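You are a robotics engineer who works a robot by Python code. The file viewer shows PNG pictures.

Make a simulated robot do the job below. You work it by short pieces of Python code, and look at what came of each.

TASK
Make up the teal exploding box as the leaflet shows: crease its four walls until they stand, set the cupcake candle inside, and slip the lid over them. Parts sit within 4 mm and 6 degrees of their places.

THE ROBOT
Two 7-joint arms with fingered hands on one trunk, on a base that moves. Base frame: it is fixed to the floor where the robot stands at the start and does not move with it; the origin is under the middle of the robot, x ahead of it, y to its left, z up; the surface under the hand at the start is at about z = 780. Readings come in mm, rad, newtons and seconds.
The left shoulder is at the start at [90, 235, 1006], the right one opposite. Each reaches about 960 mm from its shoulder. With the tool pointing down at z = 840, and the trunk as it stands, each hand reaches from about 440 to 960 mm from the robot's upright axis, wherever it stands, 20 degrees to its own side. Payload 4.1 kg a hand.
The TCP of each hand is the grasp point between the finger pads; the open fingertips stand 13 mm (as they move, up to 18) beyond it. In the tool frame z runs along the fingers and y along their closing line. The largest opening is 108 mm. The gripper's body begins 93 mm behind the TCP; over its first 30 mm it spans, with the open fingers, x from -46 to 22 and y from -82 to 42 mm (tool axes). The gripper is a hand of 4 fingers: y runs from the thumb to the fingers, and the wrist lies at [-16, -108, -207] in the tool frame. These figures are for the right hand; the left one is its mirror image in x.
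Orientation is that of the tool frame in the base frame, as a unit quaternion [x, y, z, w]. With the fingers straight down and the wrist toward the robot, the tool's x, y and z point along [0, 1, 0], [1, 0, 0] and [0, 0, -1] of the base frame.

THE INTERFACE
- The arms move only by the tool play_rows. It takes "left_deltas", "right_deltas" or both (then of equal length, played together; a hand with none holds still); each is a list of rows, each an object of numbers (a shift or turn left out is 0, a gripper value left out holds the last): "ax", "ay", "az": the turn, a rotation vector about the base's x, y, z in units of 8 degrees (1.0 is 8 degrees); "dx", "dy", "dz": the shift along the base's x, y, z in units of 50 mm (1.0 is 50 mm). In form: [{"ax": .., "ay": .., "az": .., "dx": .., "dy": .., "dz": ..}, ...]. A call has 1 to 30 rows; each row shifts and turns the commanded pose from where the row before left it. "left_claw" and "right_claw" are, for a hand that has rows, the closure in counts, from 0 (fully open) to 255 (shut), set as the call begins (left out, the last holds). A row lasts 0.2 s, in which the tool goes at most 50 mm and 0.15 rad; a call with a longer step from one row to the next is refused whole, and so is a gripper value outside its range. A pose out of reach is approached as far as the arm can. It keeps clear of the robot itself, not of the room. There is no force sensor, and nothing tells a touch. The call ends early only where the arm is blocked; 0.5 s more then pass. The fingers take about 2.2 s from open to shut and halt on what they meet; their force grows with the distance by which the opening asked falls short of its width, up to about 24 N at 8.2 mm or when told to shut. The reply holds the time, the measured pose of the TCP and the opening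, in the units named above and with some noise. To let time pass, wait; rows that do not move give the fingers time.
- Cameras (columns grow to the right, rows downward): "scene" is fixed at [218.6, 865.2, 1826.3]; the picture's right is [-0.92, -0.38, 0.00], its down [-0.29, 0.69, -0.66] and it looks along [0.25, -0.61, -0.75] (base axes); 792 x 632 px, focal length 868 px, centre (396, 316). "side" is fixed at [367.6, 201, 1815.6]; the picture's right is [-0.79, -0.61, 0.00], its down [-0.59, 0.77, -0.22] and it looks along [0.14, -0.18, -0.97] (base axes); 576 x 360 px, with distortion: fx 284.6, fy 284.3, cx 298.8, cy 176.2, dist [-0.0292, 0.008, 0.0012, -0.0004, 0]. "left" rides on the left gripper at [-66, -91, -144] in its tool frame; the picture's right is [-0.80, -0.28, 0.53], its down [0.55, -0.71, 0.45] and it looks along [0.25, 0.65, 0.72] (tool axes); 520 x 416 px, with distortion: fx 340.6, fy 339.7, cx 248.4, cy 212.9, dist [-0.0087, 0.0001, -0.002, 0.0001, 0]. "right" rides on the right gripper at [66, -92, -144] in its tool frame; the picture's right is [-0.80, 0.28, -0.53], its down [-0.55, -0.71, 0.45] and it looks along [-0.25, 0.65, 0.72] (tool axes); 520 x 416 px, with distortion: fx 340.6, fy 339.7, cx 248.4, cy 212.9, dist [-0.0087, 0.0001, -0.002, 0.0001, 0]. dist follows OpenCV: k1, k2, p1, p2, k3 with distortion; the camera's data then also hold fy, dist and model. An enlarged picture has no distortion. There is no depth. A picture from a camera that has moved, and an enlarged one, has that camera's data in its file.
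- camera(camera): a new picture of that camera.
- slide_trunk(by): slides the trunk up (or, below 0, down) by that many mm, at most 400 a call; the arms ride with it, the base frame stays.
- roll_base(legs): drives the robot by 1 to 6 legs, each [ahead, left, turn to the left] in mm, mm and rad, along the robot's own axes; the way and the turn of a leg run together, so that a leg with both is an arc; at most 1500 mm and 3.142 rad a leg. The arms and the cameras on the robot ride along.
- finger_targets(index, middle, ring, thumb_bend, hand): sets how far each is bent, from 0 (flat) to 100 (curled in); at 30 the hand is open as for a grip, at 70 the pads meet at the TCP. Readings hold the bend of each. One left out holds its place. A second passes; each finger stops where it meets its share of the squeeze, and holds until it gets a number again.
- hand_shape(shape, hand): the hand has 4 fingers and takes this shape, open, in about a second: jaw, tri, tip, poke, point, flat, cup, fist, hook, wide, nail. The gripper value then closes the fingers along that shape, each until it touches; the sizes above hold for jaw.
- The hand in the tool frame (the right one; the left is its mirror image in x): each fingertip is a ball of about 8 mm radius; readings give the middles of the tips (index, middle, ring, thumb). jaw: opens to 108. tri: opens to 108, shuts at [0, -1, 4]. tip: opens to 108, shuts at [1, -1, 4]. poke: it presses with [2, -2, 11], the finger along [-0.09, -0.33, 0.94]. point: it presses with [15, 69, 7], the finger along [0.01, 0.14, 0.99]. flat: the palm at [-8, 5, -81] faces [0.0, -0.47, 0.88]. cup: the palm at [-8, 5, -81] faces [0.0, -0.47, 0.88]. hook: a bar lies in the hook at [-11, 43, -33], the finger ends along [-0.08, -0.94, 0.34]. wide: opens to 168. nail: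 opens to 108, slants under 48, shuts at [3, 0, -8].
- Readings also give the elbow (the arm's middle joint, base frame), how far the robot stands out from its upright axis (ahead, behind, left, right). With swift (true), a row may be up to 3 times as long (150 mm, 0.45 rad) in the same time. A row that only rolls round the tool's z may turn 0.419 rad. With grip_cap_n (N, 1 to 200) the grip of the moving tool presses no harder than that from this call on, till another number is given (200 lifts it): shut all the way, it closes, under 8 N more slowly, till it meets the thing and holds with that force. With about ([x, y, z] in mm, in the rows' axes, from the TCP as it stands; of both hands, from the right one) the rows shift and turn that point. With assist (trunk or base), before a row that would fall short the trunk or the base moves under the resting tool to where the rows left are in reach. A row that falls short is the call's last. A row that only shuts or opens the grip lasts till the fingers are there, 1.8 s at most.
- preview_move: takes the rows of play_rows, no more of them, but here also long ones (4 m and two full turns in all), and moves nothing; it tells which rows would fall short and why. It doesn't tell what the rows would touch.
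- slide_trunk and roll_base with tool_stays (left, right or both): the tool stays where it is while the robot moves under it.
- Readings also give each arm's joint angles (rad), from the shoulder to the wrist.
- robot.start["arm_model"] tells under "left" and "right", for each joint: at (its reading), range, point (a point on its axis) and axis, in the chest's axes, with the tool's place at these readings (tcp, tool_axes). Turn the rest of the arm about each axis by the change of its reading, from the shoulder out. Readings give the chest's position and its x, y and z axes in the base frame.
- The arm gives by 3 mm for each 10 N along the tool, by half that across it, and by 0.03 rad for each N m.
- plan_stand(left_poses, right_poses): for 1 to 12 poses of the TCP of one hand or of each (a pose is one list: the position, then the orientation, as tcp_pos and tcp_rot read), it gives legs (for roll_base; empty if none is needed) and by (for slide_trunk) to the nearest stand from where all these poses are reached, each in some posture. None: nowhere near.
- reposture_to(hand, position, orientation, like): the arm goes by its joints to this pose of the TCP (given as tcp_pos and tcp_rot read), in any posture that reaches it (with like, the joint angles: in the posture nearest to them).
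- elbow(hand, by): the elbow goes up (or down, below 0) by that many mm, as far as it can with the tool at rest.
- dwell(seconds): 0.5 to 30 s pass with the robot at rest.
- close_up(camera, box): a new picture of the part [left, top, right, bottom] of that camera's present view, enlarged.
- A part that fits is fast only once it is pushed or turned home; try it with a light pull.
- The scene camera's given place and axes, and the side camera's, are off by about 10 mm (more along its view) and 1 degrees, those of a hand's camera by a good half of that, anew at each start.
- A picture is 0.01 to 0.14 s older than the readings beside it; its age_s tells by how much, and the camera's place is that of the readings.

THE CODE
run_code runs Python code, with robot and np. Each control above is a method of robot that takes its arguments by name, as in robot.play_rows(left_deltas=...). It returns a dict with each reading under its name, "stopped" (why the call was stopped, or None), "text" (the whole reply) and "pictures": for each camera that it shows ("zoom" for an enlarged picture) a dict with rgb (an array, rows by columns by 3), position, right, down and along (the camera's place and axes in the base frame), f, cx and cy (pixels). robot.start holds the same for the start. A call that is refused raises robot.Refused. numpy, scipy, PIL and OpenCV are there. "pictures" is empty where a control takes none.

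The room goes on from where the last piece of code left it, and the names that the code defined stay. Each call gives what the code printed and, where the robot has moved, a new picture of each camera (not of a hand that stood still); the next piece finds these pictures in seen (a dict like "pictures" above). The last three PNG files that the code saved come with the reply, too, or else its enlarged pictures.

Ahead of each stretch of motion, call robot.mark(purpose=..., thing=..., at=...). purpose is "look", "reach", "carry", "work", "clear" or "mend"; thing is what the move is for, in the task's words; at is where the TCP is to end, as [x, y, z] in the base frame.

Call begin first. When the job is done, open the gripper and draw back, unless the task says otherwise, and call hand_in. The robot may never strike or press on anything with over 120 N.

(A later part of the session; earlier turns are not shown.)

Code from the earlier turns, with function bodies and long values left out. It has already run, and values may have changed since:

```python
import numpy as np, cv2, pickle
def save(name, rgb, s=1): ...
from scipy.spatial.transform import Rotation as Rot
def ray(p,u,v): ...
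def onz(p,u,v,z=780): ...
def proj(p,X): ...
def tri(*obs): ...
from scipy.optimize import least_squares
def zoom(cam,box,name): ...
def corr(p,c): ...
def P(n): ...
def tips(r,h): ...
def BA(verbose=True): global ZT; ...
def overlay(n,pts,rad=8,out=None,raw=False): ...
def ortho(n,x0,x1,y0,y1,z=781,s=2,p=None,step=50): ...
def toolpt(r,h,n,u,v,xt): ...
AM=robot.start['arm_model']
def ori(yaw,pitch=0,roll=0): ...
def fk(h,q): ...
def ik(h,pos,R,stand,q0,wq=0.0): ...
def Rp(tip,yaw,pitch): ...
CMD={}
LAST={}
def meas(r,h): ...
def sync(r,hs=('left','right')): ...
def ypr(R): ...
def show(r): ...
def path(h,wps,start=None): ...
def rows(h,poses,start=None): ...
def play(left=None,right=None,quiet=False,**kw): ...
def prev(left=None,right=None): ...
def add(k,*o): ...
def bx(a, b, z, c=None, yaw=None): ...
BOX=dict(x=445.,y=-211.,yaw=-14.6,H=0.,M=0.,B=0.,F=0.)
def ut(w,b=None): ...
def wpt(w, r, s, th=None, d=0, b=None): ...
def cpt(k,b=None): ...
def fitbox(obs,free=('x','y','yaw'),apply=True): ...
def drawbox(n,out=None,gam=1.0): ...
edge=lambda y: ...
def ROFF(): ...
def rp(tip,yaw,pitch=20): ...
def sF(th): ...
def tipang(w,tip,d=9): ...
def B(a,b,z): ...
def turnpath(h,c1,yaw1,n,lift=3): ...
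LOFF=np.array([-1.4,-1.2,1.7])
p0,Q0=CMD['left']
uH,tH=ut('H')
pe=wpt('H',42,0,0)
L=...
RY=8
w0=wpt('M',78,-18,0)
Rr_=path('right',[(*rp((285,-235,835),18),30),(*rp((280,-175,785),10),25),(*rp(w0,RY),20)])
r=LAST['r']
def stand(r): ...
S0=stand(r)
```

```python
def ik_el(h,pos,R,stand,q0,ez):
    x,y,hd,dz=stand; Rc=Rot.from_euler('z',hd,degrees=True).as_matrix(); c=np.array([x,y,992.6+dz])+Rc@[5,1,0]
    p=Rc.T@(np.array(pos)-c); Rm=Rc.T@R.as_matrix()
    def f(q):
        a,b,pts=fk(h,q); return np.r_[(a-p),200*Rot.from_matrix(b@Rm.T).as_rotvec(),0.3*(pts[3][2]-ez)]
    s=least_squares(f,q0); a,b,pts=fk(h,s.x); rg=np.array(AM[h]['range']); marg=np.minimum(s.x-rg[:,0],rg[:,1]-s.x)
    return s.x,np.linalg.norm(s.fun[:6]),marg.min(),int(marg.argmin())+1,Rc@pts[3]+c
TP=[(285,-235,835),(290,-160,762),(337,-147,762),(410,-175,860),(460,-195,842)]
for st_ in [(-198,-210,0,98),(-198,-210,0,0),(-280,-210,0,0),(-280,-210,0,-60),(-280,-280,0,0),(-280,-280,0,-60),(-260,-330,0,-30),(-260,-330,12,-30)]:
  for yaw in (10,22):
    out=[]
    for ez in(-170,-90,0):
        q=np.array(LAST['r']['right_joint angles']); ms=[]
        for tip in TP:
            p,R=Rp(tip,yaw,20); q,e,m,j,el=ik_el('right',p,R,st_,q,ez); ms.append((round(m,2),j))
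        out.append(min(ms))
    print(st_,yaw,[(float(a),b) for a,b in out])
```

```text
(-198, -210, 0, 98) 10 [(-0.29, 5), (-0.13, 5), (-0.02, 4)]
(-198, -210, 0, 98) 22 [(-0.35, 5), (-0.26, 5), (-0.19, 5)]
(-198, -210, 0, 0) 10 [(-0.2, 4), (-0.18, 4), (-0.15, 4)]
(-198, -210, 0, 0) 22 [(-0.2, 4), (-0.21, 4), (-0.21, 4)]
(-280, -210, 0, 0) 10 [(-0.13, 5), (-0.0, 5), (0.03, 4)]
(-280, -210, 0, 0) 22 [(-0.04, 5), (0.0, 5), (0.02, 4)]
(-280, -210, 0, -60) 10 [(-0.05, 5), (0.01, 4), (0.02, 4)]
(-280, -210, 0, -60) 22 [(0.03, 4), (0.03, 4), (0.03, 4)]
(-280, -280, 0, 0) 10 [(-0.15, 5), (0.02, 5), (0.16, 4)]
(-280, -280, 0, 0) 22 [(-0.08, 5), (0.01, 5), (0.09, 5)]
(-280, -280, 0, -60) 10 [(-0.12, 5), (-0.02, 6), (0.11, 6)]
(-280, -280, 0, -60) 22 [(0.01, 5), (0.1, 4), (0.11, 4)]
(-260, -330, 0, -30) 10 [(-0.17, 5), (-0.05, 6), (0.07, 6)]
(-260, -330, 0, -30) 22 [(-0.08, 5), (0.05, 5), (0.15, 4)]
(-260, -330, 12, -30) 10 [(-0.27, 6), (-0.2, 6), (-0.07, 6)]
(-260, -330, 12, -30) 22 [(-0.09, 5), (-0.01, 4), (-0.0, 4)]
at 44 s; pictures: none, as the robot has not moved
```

```python
for pitch in (8,0,-6):
  for yaw in (10,20,30):
    out=[]
    for ez in(-170,-90,0):
        q=np.array(LAST['r']['right_joint angles']); ms=[]
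        for tip in TP:
            p,R=Rp(tip,yaw,pitch); q,e,m,j,el=ik_el('right',p,R,S0,q,ez); ms.append((round(m,2),j))
        out.append(min(ms))
    w0=wpt('M',80,-18,0); w0[2]=752; w1=w0.copy(); w0[:2]-=35*np.array([np.cos(np.radians(yaw)),np.sin(np.radians(yaw))])
    Rr_=path('right',[(*rp((305,-255,835),(25+yaw)/2,pitch+4),40),(*rp((290,-215,790),yaw,pitch),40),(*rp(w0,yaw,pitch),40),(*rp(w1,yaw,pitch),40)])+[rp(wpt('M',80,-18,t,9),yaw,pitch) for t in range(0,136,15)]
    print(pitch,yaw,[(float(a),b) for a,b in out],robot.preview_move(right_deltas=rows('right',Rr_))['text'].split('\n')[0][:170])
```

```text
8 10 [(-0.05, 4), (-0.04, 4), (-0.02, 4)] right hand would fall short: row 2, 3 (row 2: joint 4, 7 at its end (1 is at the shoulder); short by 38.0 mm and 0.087 rad; another posture of the arm reaches the last po
8 20 [(-0.07, 4), (-0.06, 4), (-0.06, 4)] right hand would fall short: row 2 (row 2: joint 4 at its end (1 is at the shoulder); short by 22.0 mm and 0.035 rad; another posture of the arm reaches the last pose; wi
8 30 [(-0.02, 4), (-0.03, 4), (-0.05, 4)] every row is in reach
0 10 [(0.0, 4), (0.02, 4), (0.03, 4)] right hand would fall short: row 3 (row 3: joint 4 at its end (1 is at the shoulder); short by 30.0 mm and 0.105 rad; another posture of the arm reaches the last pose; wi
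0 20 [(-0.0, 4), (0.0, 4), (0.0, 4)] every row is in reach
0 30 [(0.03, 4), (0.03, 4), (0.02, 4)] every row is in reach
-6 10 [(-0.0, 6), (0.07, 4), (0.08, 4)] every row is in reach
-6 20 [(0.06, 4), (0.06, 4), (0.07, 4)] every row is in reach
-6 30 [(0.09, 4), (0.09, 4), (0.09, 4)] every row is in reach
at 44 s; pictures: scene, side
```

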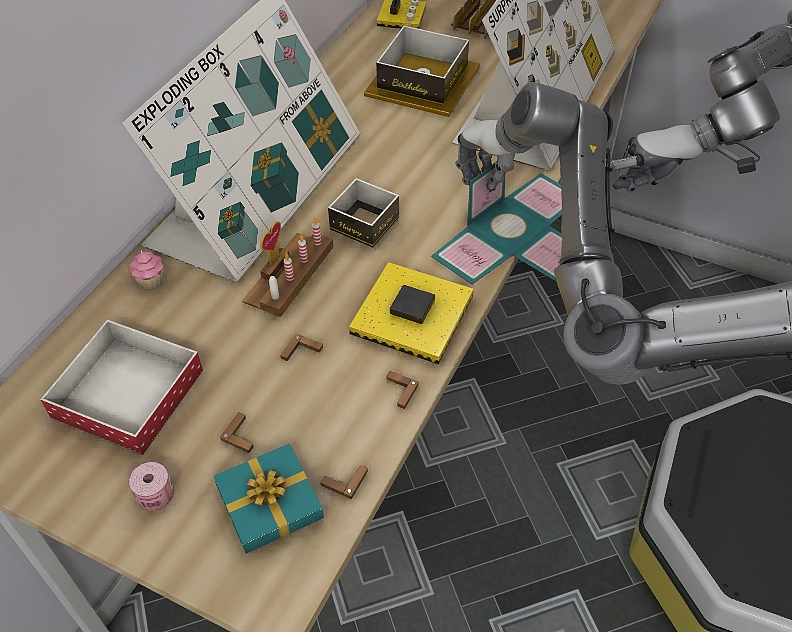

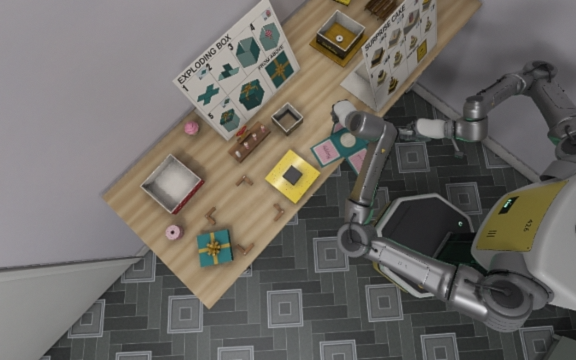

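```python
RY,RPi=15,3
w0=wpt('M',113,-14,0); w0[2]=822; w1=w0.copy(); w1[2]=770
Rr_=path('right',[(*rp((335,-255,850),22,10),25,5),(*rp((312,-180,835),RY,RPi),25,5),(*rp(w0,RY,RPi),25),(*rp(w1,RY,RPi),18)])
w2=wpt('M',81,-28,0); w2[2]=752
test=Rr_+[rp(w2,RY,RPi)]+[rp(wpt('M',81,-28,t,9),RY,RPi) for t in range(0,136,15)]
txt=robot.preview_move(right_deltas=rows('right',test))['text']; print(txt)
if 'every row' in txt:
    robot.mark(purpose='clear',thing='standing wall of the teal exploding box',at=CMD['left'][0].tolist())
    r=play([CMD['left']],left_claw=120,quiet=True); print(r['left_opening'])
    robot.mark(purpose='reach',thing='second wall of the teal exploding box',at=pe.tolist())
    r=play(L,Rr_); print(r['left_fingertips'],tips(r,'left'),tips(r,'right')[0],r['right_joint angles'])
    zoom('scene',[400,150,600,310],'c7'); zoom('right',[130,0,490,290],'r7'); zoom('left',[180,60,520,416],'l7')
```

```text
every row is in reach
right fingertips at the last pose, as now bent (base frame): [[457.0, -186.0, 842.0], [355.0, -239.0, 869.0], [355.0, -255.0, 877.0], [391.0, -206.0, 841.0]]
57.1
l [ 483.9 -128.5  793.4] [-28.2   0.5  -0. ] err [-0.8 -2.4  2.8] [-0.3 -0.4 -0.2] open 57.4 bend [49.0, 49.0, 49.0, 48.0] elb [175.2, 174.8, 887.0]
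r [ 205.1 -173.9  734.6] [15.2  2.8  0.1] err [ 0.6  1.6 -0.1] [0.1 0.2 0.2] open 53.6 bend [1.0, 99.0, 100.0, 100.0] elb [228.5, -529.0, 938.2]
t 49.6
[[-7.3, 36.2, 4.2], [9.2, 36.2, 4.5], [27.9, 36.5, 0.4], [4.2, -37.1, 2.2]] [[ 512.4 -152.1  789.5]
 [ 520.2 -137.6  789.2]
 [ 529.3 -121.2  793.3]
 [ 453.2 -107.3  790.9]] [ 300.4 -134.8  766.4] [1.068, 0.461, -1.312, 2.264, -2.698, 1.751, -1.595]
at 50 s; pictures: scene, right, left, side, c7.png, r7.png, l7.png
```

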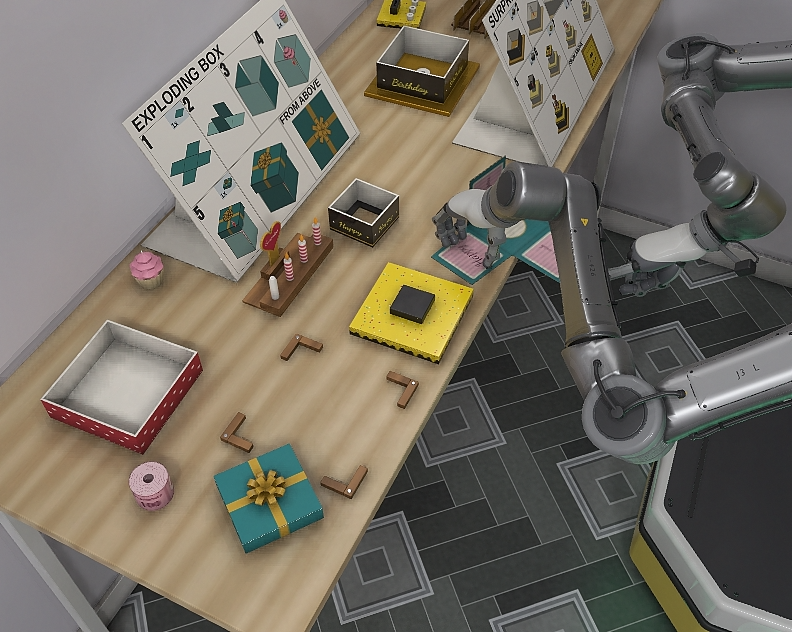

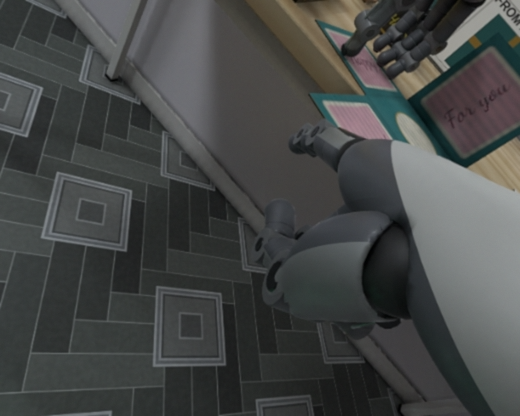

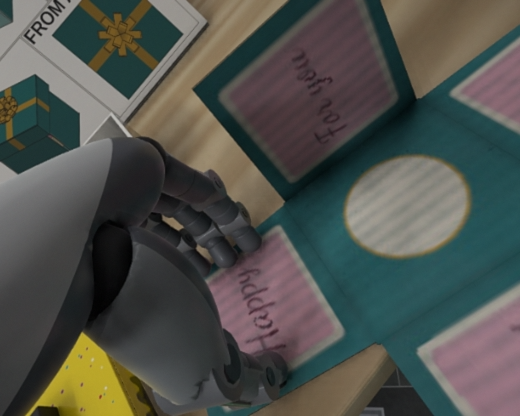

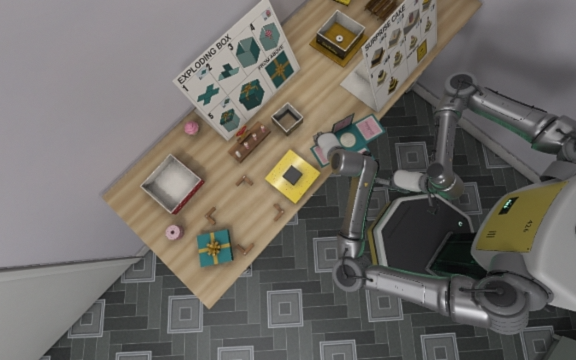

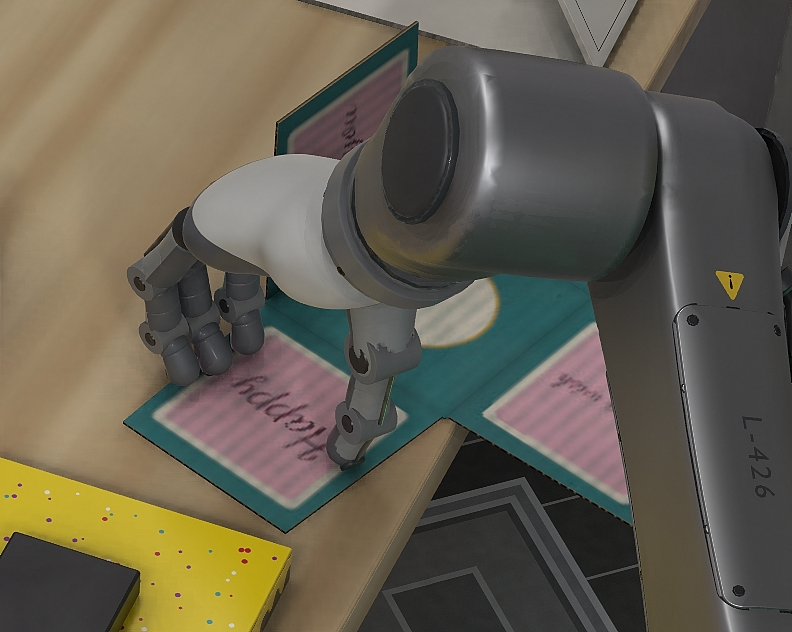

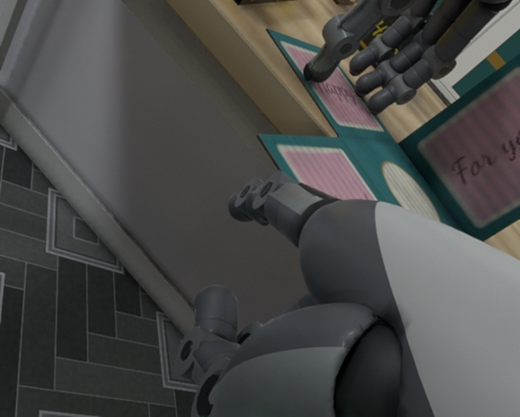

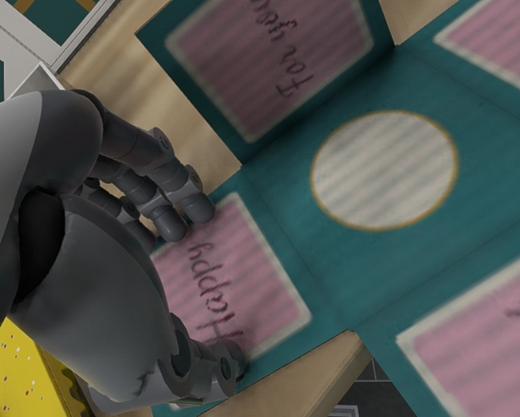

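```python
BOX['F']=92
fitbox([('H2','c7',123,422),('H1','c7',286,530),('cMH','c7',446,417),('F1','c7',277,123),('F2','c7',416,22),('M2','r7',257,134),('H1','r7',266,29),('F1','l7',135,34),('cHF','l7',243,165),('cFB','l7',396,45),('cMH','l7',352,330)],('x','y','yaw','F'))
```

```text
{'x': 449.3, 'y': -211.2, 'yaw': 67.9, 'H': 0.0, 'M': 0.0, 'B': 0.0, 'F': 87.3}
[('H2', 'c7', [0.1, 0.2]), ('H1', 'c7', [-0.4, 1.1]), ('cMH', 'c7', [-1.2, 0.3]), ('F1', 'c7', [0.1, 0.1]), ('F2', 'c7', [0.0, 0.1]), ('M2', 'r7', [0.3, 0.9]), ('H1', 'r7', [-0.1, 0.0]), ('F1', 'l7', [0.1, -0.5]), ('cHF', 'l7', [-0.9, 0.4]), ('cFB', 'l7', [0.9, -0.3]), ('cMH', 'l7', [0.1, -0.0])]
at 50 s; pictures: none, as the robot has not moved
```

```python
TIPF=np.array([12.7,104.2,-26.8]); ROFF=lambda:np.array([0.7,0.6,0.5])
w2=wpt('M',81,-28,0); w2[2]=752; w1=wpt('M',102,-19,0); w1[2]=753
Rr_=path('right',[(*rp(w1,RY,RPi),18),(*rp(w2,RY,RPi),13)])
Rr_+=[rp(wpt('M',np.interp(t,[0,60],[81,78]),np.interp(t,[40,120],[-28,-20]),t,9),RY,RPi) for t in [-6,1,9,17,26,35,44,53,62,71,80,89,98,107,115,122,128,132,134]]
prev(None,Rr_)
robot.mark(purpose='work',thing='second wall of the teal exploding box',at=Rr_[-1][0].tolist())
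r=play(None,Rr_); print(r['right_fingertips'][0],tipang('M',tips(r,'right')[0]),r['left_fingertips'])
zoom('left',[220,60,520,400],'l6'); zoom('right',[130,0,460,270],'r6'); zoom('scene',[400,150,600,310],'c7')
```

```text
right every row is in reach
right fingertips at the last pose, as now bent (base frame): [[454.0, -192.0, 844.0], [352.0, -244.0, 871.0], [352.0, -261.0, 878.0], [388.0, -212.0, 842.0]]
l [ 483.8 -128.7  793.7] [-28.2   0.4   0. ] err [-0.9 -2.6  3.1] [-0.2 -0.4 -0.1] open 57.4 bend [49.0, 49.0, 49.0, 49.0] elb [172.1, 175.5, 885.6]
r [ 359.3 -230.8  811.7] [15.2  2.8  0.1] err [1.1 0.4 1.1] [0.1 0.2 0.2] open 56.8 bend [0.0, 99.0, 100.0, 100.0] elb [236.8, -610.2, 1047.3]
t 54.6
[12.0, 107.0, -30.0] (np.float64(133.71387479861983), np.float64(82.58011738169934), np.float64(-21.305516181976795)) [[-9.4, 36.2, 5.2], [9.0, 36.6, 3.8], [27.9, 36.5, 0.4], [2.6, -36.1, 3.5]]
at 55 s; pictures: scene, right, side, l6.png, r6.png, c7.png
```

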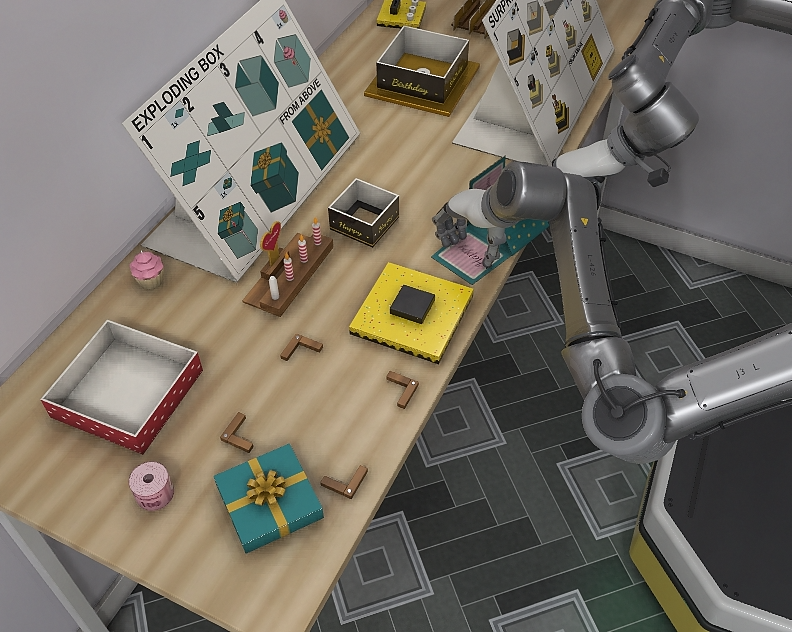

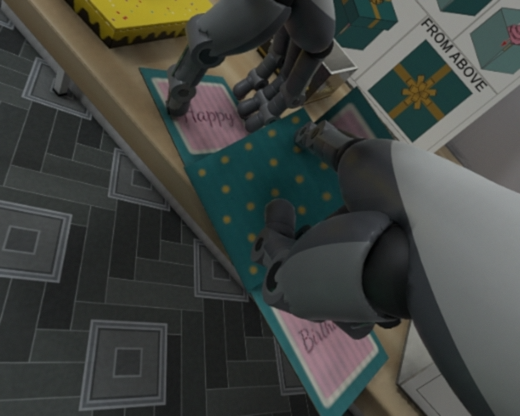

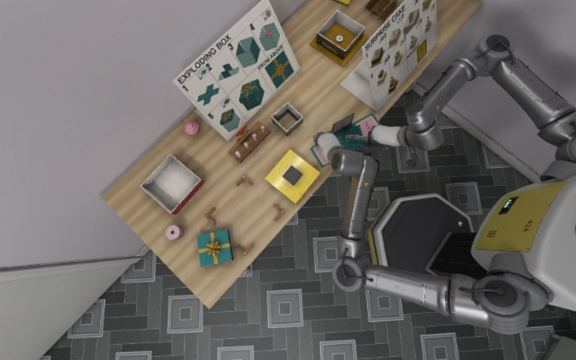

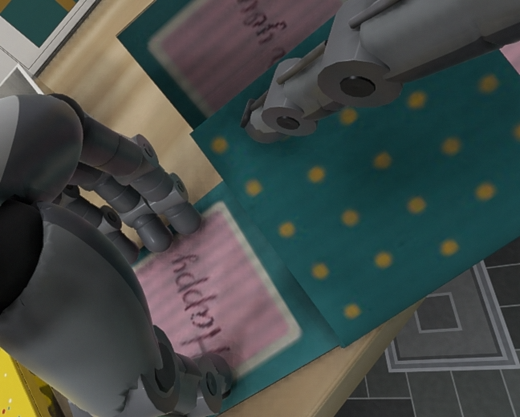

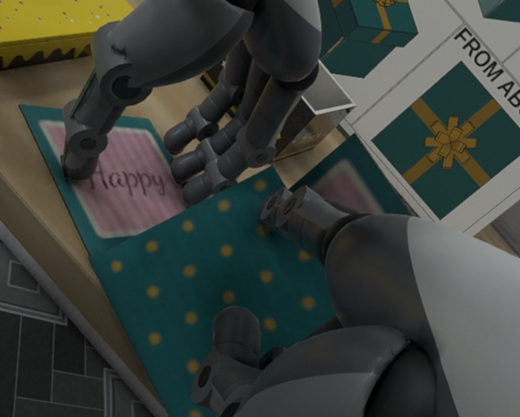

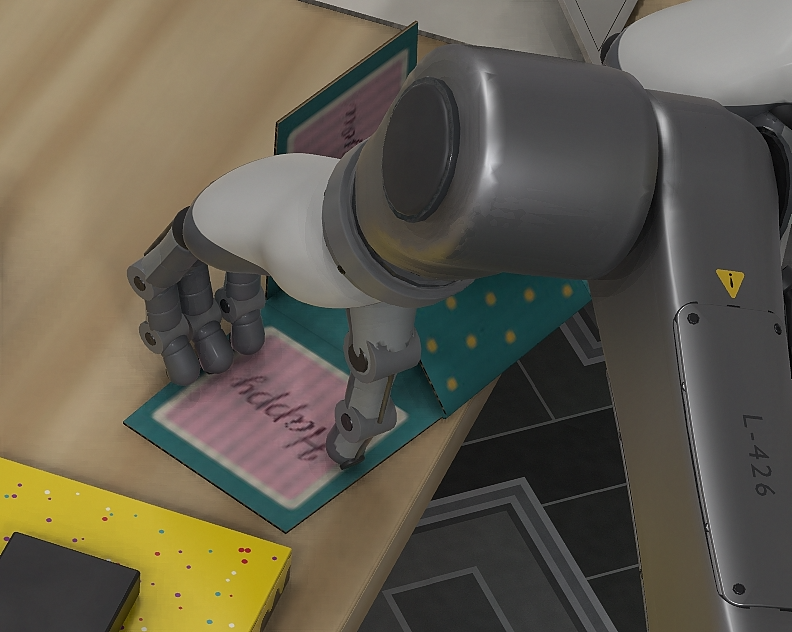

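```python
BOX['M']=134
fitbox([('M2','l6',191,132),('M2','r6',273,165),('F1','l6',118,35),('cMH','l6',341,347),('cMH','r6',90,258),('H1','r6',20,105)],('M',))
```

```text
{'x': 449.3, 'y': -211.2, 'yaw': 67.9, 'H': 0.0, 'M': 130.9, 'B': 0.0, 'F': 87.3}
[('M2', 'l6', [1.0, 0.5]), ('M2', 'r6', [-0.3, -0.0]), ('F1', 'l6', [0.4, -0.2]), ('cMH', 'l6', [2.2, -0.5]), ('cMH', 'r6', [0.5, -0.1]), ('H1', 'r6', [0.6, 0.8])]
at 55 s; pictures: none, as the robot has not moved
```

```python
Rr_=[rp(wpt('M',77,-20,t,9),RY,RPi) for t in [137,138.7]]
r=play(None,Rr_); print(r['right_fingertips'][0],tipang('M',tips(r,'right')[0]))
zoom('left',[220,60,520,400],'l6'); zoom('right',[130,0,460,270],'r6')
```

```text
l [ 483.4 -127.4  795.2] [-28.2   0.3  -0. ] err [-1.3 -1.3  4.6] [-0.1 -0.2 -0.1] open 57.4 bend [49.0, 49.0, 49.0, 51.0] elb [173.2, 174.1, 888.4]
r [ 362.1 -232.3  806. ] [15.2  3.   0.3] err [0.  0.5 0.1] [0.2 0.1 0.2] open 52.8 bend [1.0, 99.0, 100.0, 100.0] elb [230.4, -614.1, 1046.4]
t 55.5
[11.4, 103.1, -25.4] (np.float64(139.3413796153423), np.float64(75.12164893806445), np.float64(-18.16102741589828))
at 56 s; pictures: scene, right, side, l6.png, r6.png
```

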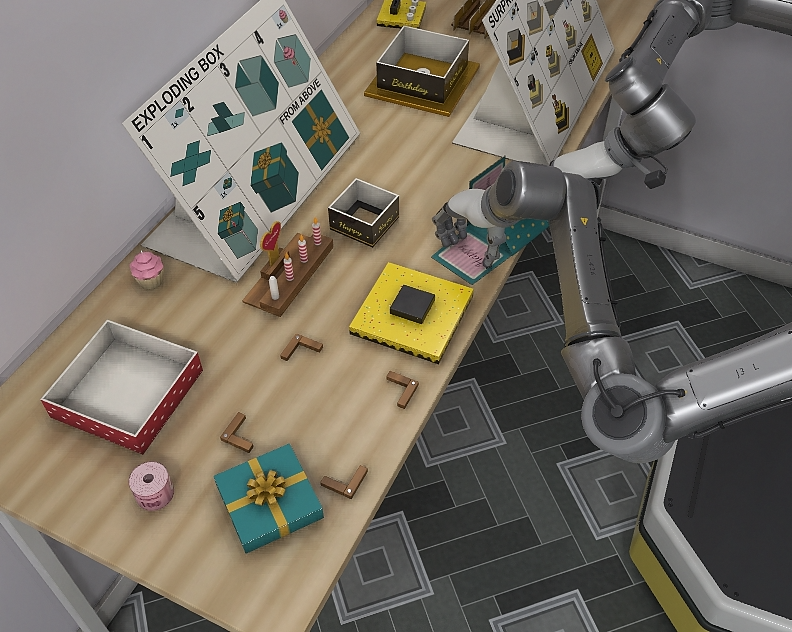

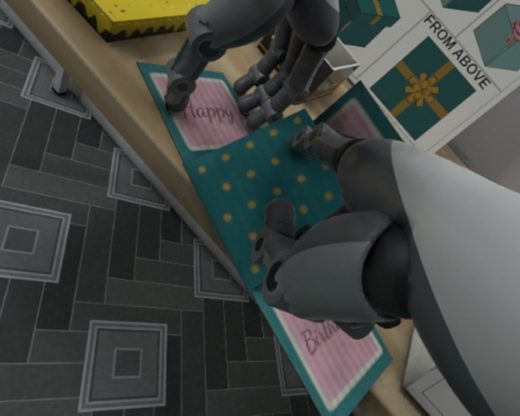

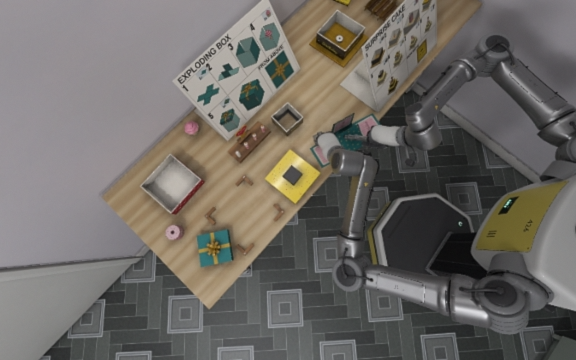

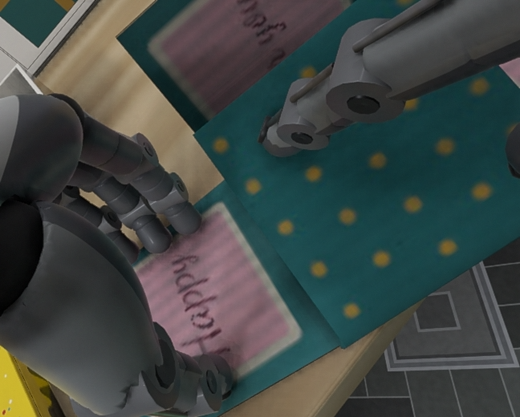

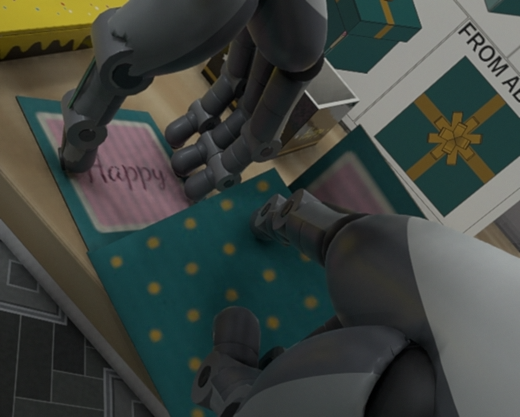

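```python
fitbox([('M2','l6',193,133),('M2','r6',275,168),('F1','l6',117,37),('cMH','l6',340,348),('cMH','r6',88,252),('H1','r6',16,96)],('M',))
for t in (130,135,140):
    b=dict(BOX,M=t); print(t,proj(P('l6'),cpt('M2',b)),proj(P('r6'),cpt('M2',b)))
zoom('side',[315,100,385,165],'s11'); drawbox('s11','a.png')
```

```text
{'x': 449.3, 'y': -211.2, 'yaw': 67.9, 'H': 0.0, 'M': 137.1, 'B': 0.0, 'F': 87.3}
[('M2', 'l6', [1.3, 0.6]), ('M2', 'r6', [0.0, -0.2]), ('F1', 'l6', [0.9, -0.3]), ('cMH', 'l6', [2.0, -0.7]), ('cMH', 'r6', [0.9, -0.0]), ('H1', 'r6', [1.3, 0.8])]
130 [[193.8 135.7]] [[276.2 154.7]]
135 [[195.5 134.5]] [[275.6 163.7]]
140 [[198.2 135. ]] [[273.8 172.9]]
at 56 s; pictures: s11.png, a.png
```

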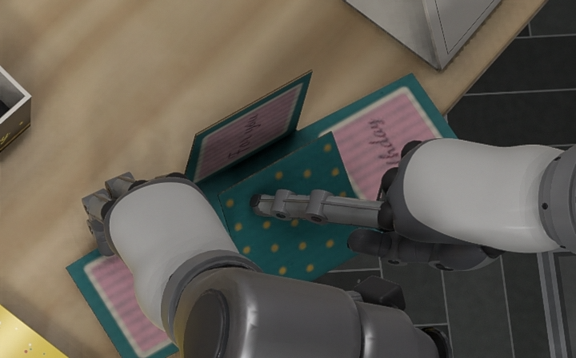

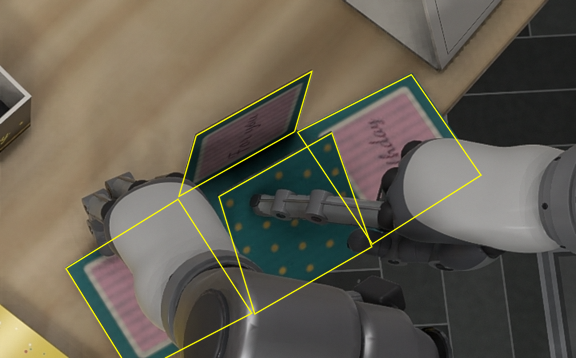

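```python
Rr_=[rp(wpt('M',78,-20,t,9),RY,RPi) for t in [134,126,117,108,99,91,83,74]]
Rr_+=path('right',[(*rp((358,-195,850),20,6),25,5),(*rp((345,-270,835),30,12),25,5)],start=Rr_[-1])
prev(None,Rr_)
robot.mark(purpose='clear',thing='second wall of the teal exploding box',at=Rr_[-1][0].tolist())
r=play(None,Rr_)
zoom('right',[100,0,420,250],'r7'); zoom('side',[315,100,385,165],'s11'); zoom('scene',[420,140,580,280],'c7')
```

```text
right every row is in reach
right fingertips at the last pose, as now bent (base frame): [[345.0, -271.0, 835.0], [256.0, -349.0, 845.0], [260.0, -365.0, 852.0], [286.0, -306.0, 823.0]]
l [ 483.1 -127.3  794.9] [-28.2   0.3  -0. ] err [-1.6 -1.2  4.3] [-0.1 -0.2 -0.2] open 57.5 bend [49.0, 49.0, 49.0, 49.0] elb [174.5, 174.4, 886.0]
r [ 268.4 -329.5  788.6] [30.1 12.  -0.1] err [1.2 0.3 2. ] [-0.1 -0.   0.1] open 53.7 bend [0.0, 99.0, 100.0, 100.0] elb [138.4, -739.2, 1063.4]
t 59.6
at 60 s; pictures: scene, right, side, r7.png, s11.png, c7.png
```

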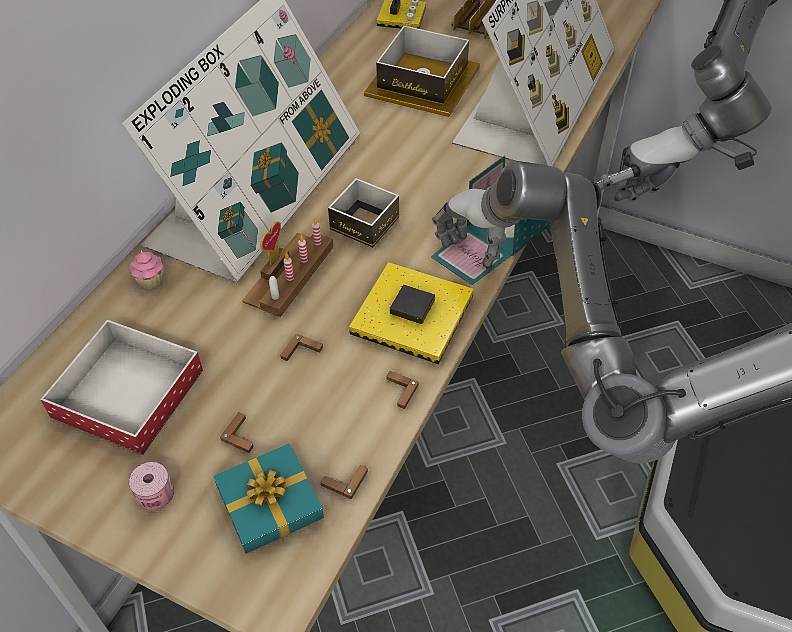

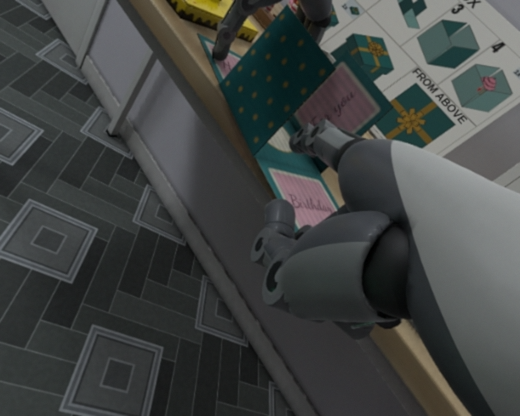

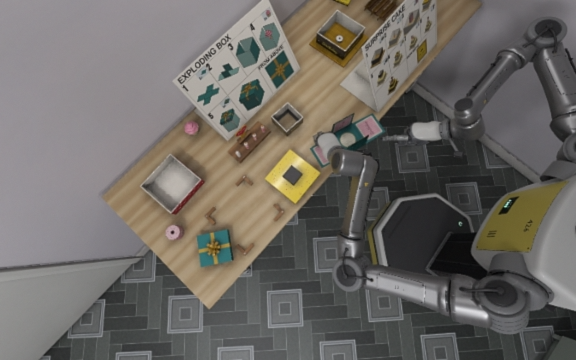

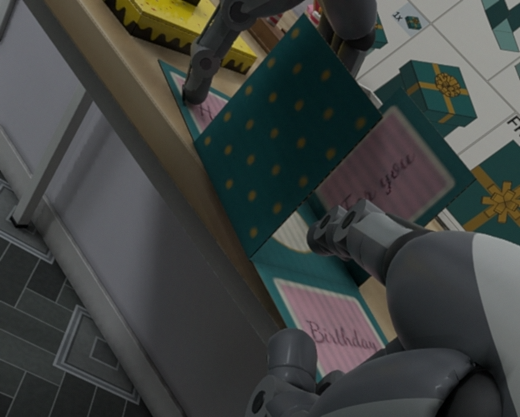

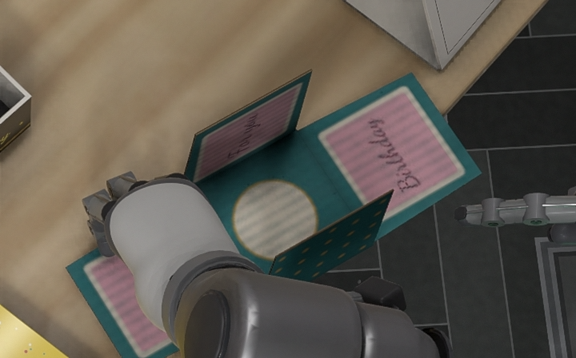

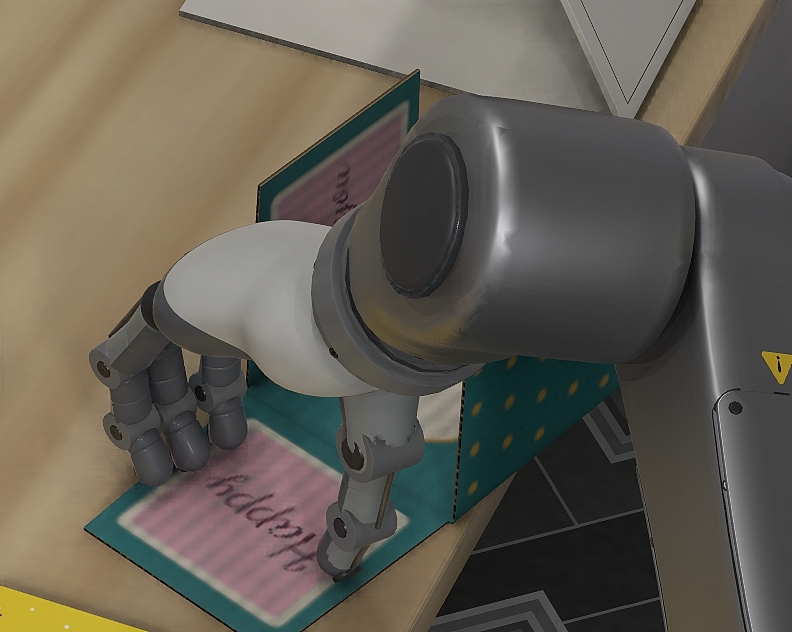

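```python
BOX['M']=93
fitbox([('M2','r7',305,12),('M1','r7',382,116),('cBM','r7',250,259),('F2','r7',475,178),('M1','s11',393,189),('M2','s11',274,260),('F2','s11',311,70),('F1','s11',195,136),('B1','s11',412,72),('B2','s11',481,173),('H2','s11',65,268),('F1','c7',259,186),('F2','c7',418,70),('H2','c7',84,528),('cMH','c7',452,521)],('x','y','yaw','M','F'))
print(tri((P('r7'),382,116),(P('s11'),393,189)),cpt('M1'))
```

```text
{'x': 449.6, 'y': -211.5, 'yaw': 68.1, 'H': 0.0, 'M': 94.9, 'B': 0.0, 'F': 87.3}
[('M2', 'r7', [-0.2, 0.3]), ('M1', 'r7', [0.6, -0.5]), ('cBM', 'r7', [0.6, -0.5]), ('F2', 'r7', [0.6, -1.0]), ('M1', 's11', [-0.1, 0.7]), ('M2', 's11', [1.4, -1.8]), ('F2', 's11', [0.1, 0.1]), ('F1', 's11', [0.5, -0.8]), ('B1', 's11', [-1.3, 0.9]), ('B2', 's11', [-0.5, 0.4]), ('H2', 's11', [0.5, 0.1]), ('F1', 'c7', [0.3, -0.1]), ('F2', 'c7', [-0.0, -0.1]), ('H2', 'c7', [0.3, 0.0]), ('cMH', 'c7', [-0.6, 0.2])]
(array([ 394.2, -237.4,  874.7]), [0.5, 0.5]) [ 394.  -237.1  875.2]
at 60 s; pictures: none, as the robot has not moved
```

```python
RY,RPi=50,14
uB,tB=ut('B')
a0=wpt('M',78,62,94.9,-17); a1=wpt('M',78,39,94.9,-16); a2=wpt('M',78,39,90.3,-11.4)
Rr_=path('right',[(*rp((368,-282,852),42,14),20,6),(*rp(a0,RY,RPi),15,5),(*rp(a1,RY,RPi),12),(*rp(a2,RY,RPi),3.5)])
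print(a0,a1,a2); prev(None,Rr_)
robot.mark(purpose='work',thing='second wall of the teal exploding box, set upright',at=Rr_[-1][0].tolist())
r=play(None,Rr_); print(tips(r,'right')[0])
zoom('right',[100,0,420,250],'r7'); zoom('side',[315,100,385,165],'s11')
```

```text
[ 401.9 -259.2  857.3] [ 409.6 -237.5  857.3] [ 399.6 -233.5  858.9]
right every row is in reach
right fingertips at the last pose, as now bent (base frame): [[400.0, -234.0, 859.0], [343.0, -338.0, 864.0], [352.0, -352.0, 871.0], [357.0, -287.0, 845.0]]
l [ 483.  -127.2  794.9] [-28.2   0.3   0.1] err [-1.7 -1.1  4.3] [-0.1 -0.3 -0.2] open 56.9 bend [49.0, 49.0, 49.0, 49.0] elb [176.2, 176.1, 886.0]
r [ 349.  -313.8  808.7] [50.1 13.8  0. ] err [1.2 0.9 1.5] [-0.1  0.1  0.1] open 53.7 bend [0.0, 99.0, 100.0, 100.0] elb [157.6, -721.9, 1137.9]
t 62.6
[ 400.  -233.8  859.9]
at 63 s; pictures: scene, right, side, r7.png, s11.png
```

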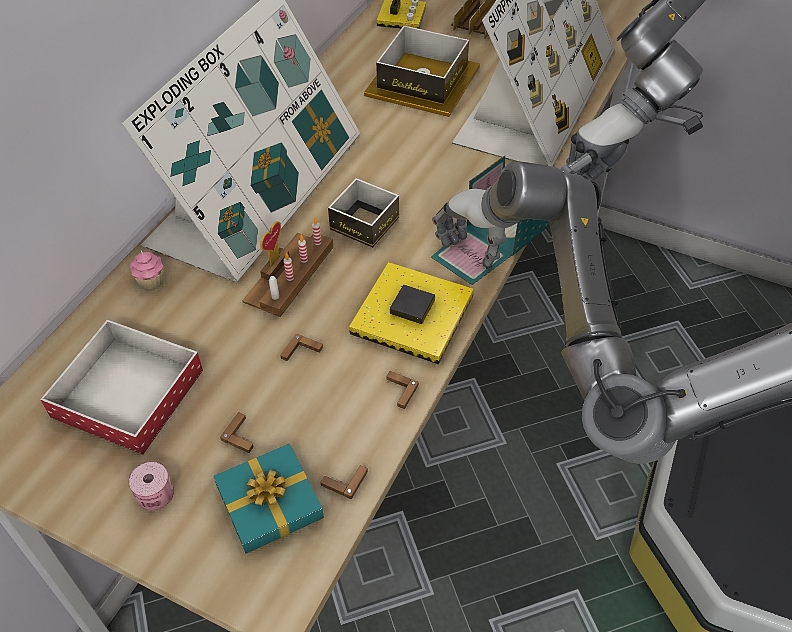

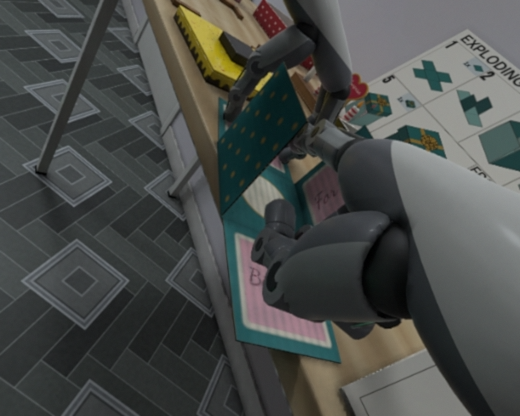

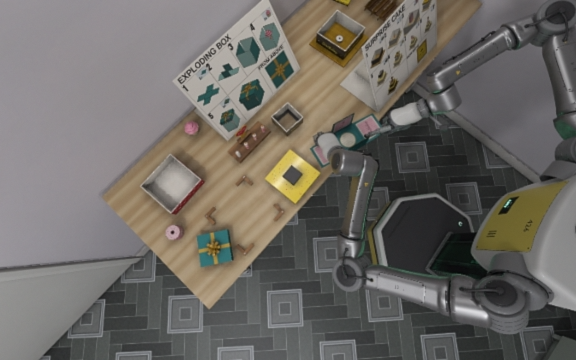

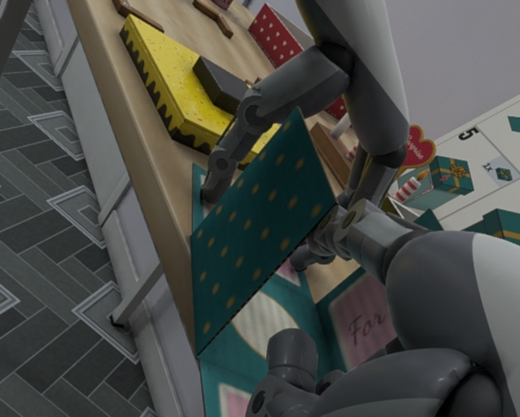

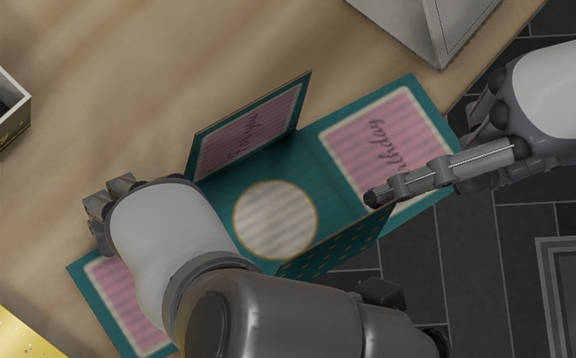

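```python
fitbox([('M2','r7',297,105),('M1','r7',337,202),('cBM','r7',197,357),('M1','s11',396,199),('M2','s11',280,267)],('M',))
```

```text
{'x': 449.6, 'y': -211.5, 'yaw': 68.1, 'H': 0.0, 'M': 90.8, 'B': 0.0, 'F': 87.3}
[('M2', 'r7', [1.1, -0.9]), ('M1', 'r7', [0.5, -1.6]), ('cBM', 'r7', [1.3, -2.1]), ('M1', 's11', [1.9, -0.4]), ('M2', 's11', [1.3, -0.9])]
at 63 s; pictures: none, as the robot has not moved
```

```python
RY,RPi=44,16
b0=wpt('B',116,-34,0); b0[2]=815; b1=b0.copy(); b1[2]=760
Rr_=path('right',[(*rp(wpt('M',78,62,92,-17),48,14),14),(*rp(wpt('B',70,-34,0)+[0,0,64],RY,RPi),25),(*rp(b0,RY,RPi),25),(*rp(b1,RY,RPi),18)])
uF,tF=ut('F'); g=wpt('F',77,25,90)+uF*3.5+[0,0,3.5]; RL=ori(-26); LOFF=np.array([-1.4,-1.4,2.0]); p0=CMD['left'][0]
L=path('left',[(p0+[0,0,14],None,8),(g+tF*62-LOFF+[0,0,-8],RL,20),(g+tF*35-LOFF,RL,16),(g-LOFF,RL,12)])
b2=wpt('B',81,-16,0); print(b1,b2,edge(b2[1])-b2[0],g); prev(L,Rr_+[rp(b2+[0,0,-23],RY,RPi)]+[rp(wpt('B',78,np.interp(t,[15,60],[-16,12]),t,9),RY,RPi) for t in range(0,140,15)])
robot.mark(purpose='reach',thing='third wall of the teal exploding box',at=g.tolist())
r=play(L,Rr_,left_claw=165); print(r['left_fingertips'])
zoom('side',[315,100,385,165],'s11'); zoom('scene',[420,140,580,280],'c7')
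```

```text
[ 356.1 -352.9  760. ] [ 385.8 -327.1  781. ] 14.99272115529186 [ 508.5 -208.3  861.5]
left every row is in reach
left fingertips at the last pose, as now bent (base frame): [[537.0, -233.0, 856.0], [546.0, -215.0, 856.0], [554.0, -200.0, 860.0], [478.0, -189.0, 857.0]]
right every row is in reach
right fingertips at the last pose, as now bent (base frame): [[461.0, -218.0, 843.0], [393.0, -315.0, 844.0], [400.0, -331.0, 851.0], [413.0, -265.0, 826.0]]
l [ 507.9 -208.9  861.4] [-26.1  -0.    0.4] err [-2.  -2.   1.9] [ 0.4 -0.2 -0.1] open 38.3 bend [56.0, 56.0, 56.0, 56.0] elb [226.3, 102.1, 926.2]
r [ 297.  -426.5  704.9] [44.  15.9  0.1] err [-0.5  0.5 -0.1] [0.  0.2 0. ] open 53.7 bend [0.0, 99.0, 100.0, 100.0] elb [51.2, -793.9, 1061.7]
t 65.4
[[-9.0, 26.9, 4.0], [10.3, 26.8, 3.9], [28.0, 27.1, 0.0], [2.5, -27.3, 3.2]]
at 65 s; pictures: scene, right, left, side, s11.png, c7.png
```

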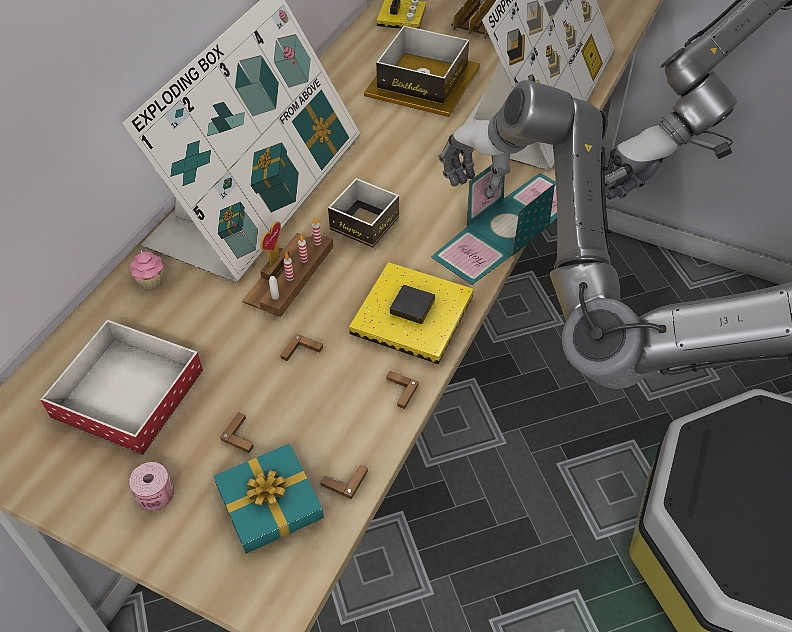

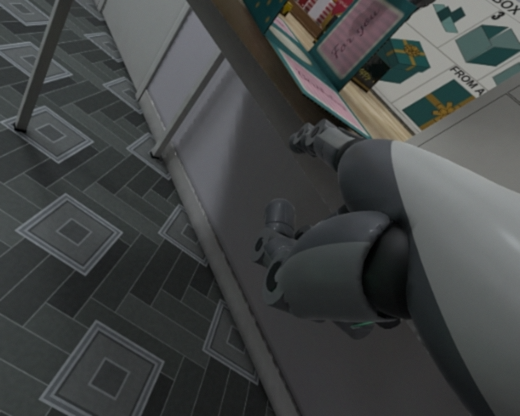

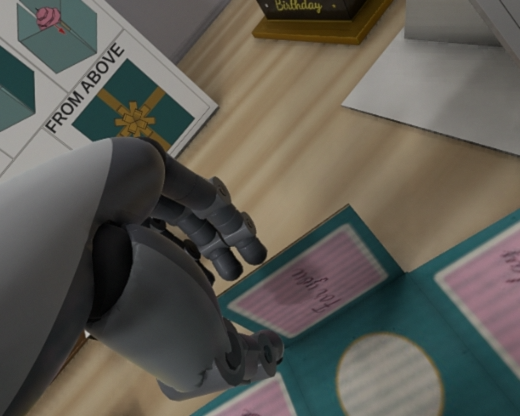

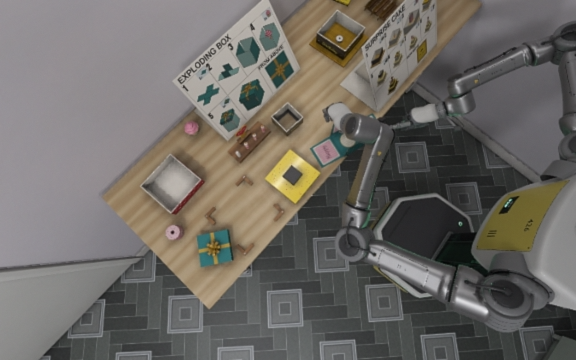

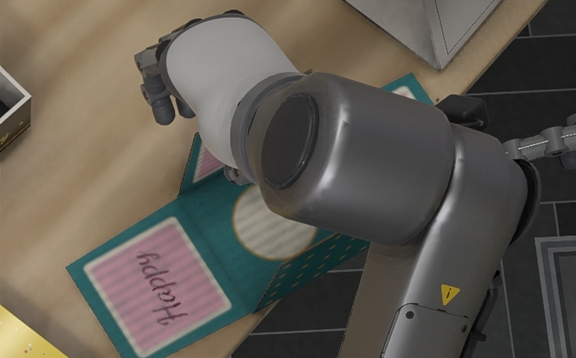

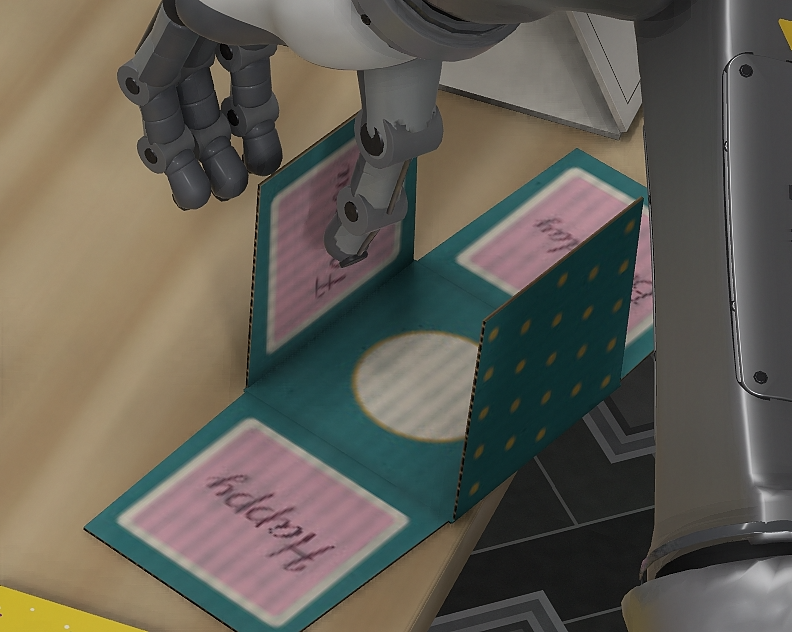

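```python
fitbox([('M2','c7',484,320),('M1','c7',642,199),('F1','c7',259,186),('H2','c7',84,528),('cMH','c7',452,521),('B1','c7',578,148),('cHF','c7',246,389)],('x','y','yaw','M','F'))
robot.mark(purpose='work',thing='standing wall of the teal exploding box, held',at=g.tolist())
p0,Q0=CMD['left']
r=play([(p0,Q0)],left_claw=255,grip_cap_n=14,quiet=True); print(r['left_fingertips'])
r=play([(p0+[0,0,-1.3],Q0)]); print(r['left_fingertips'])
zoom('scene',[420,140,580,280],'c7')
```

```text
{'x': 449.2, 'y': -211.7, 'yaw': 68.0, 'H': 0.0, 'M': 91.2, 'B': 0.0, 'F': 86.9}
[('M2', 'c7', [0.2, 0.4]), ('M1', 'c7', [-0.2, -0.4]), ('F1', 'c7', [0.3, -0.5]), ('H2', 'c7', [0.5, -0.2]), ('cMH', 'c7', [-0.4, 0.2]), ('B1', 'c7', [-0.3, 0.9]), ('cHF', 'c7', [-0.1, -0.1])]
[[-9.3, 2.8, 5.1], [9.1, 3.5, 3.7], [28.3, 1.2, -0.4], [-0.8, -9.6, 4.0]]
l [ 507.4 -209.6  859.9] [-26.1  -0.    0.4] err [-2.5 -2.7  1.7] [ 0.4 -0.2 -0.1] open 0.1 bend [70.0, 71.0, 72.0, 70.0] elb [226.3, 102.1, 926.2]
r [ 297.4 -426.5  705.1] [44.  15.9  0.1] err [-0.1  0.5  0.1] [0.  0.2 0. ] open 53.7 bend [0.0, 99.0, 100.0, 100.0] elb [52.8, -793.3, 1063.0]
t 68.2
[[-9.3, 3.2, 3.1], [9.8, 3.9, 3.9], [28.5, 0.7, 0.2], [-1.9, -8.5, 2.5]]
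at 68 s; pictures: scene, left, side, c7.png
```

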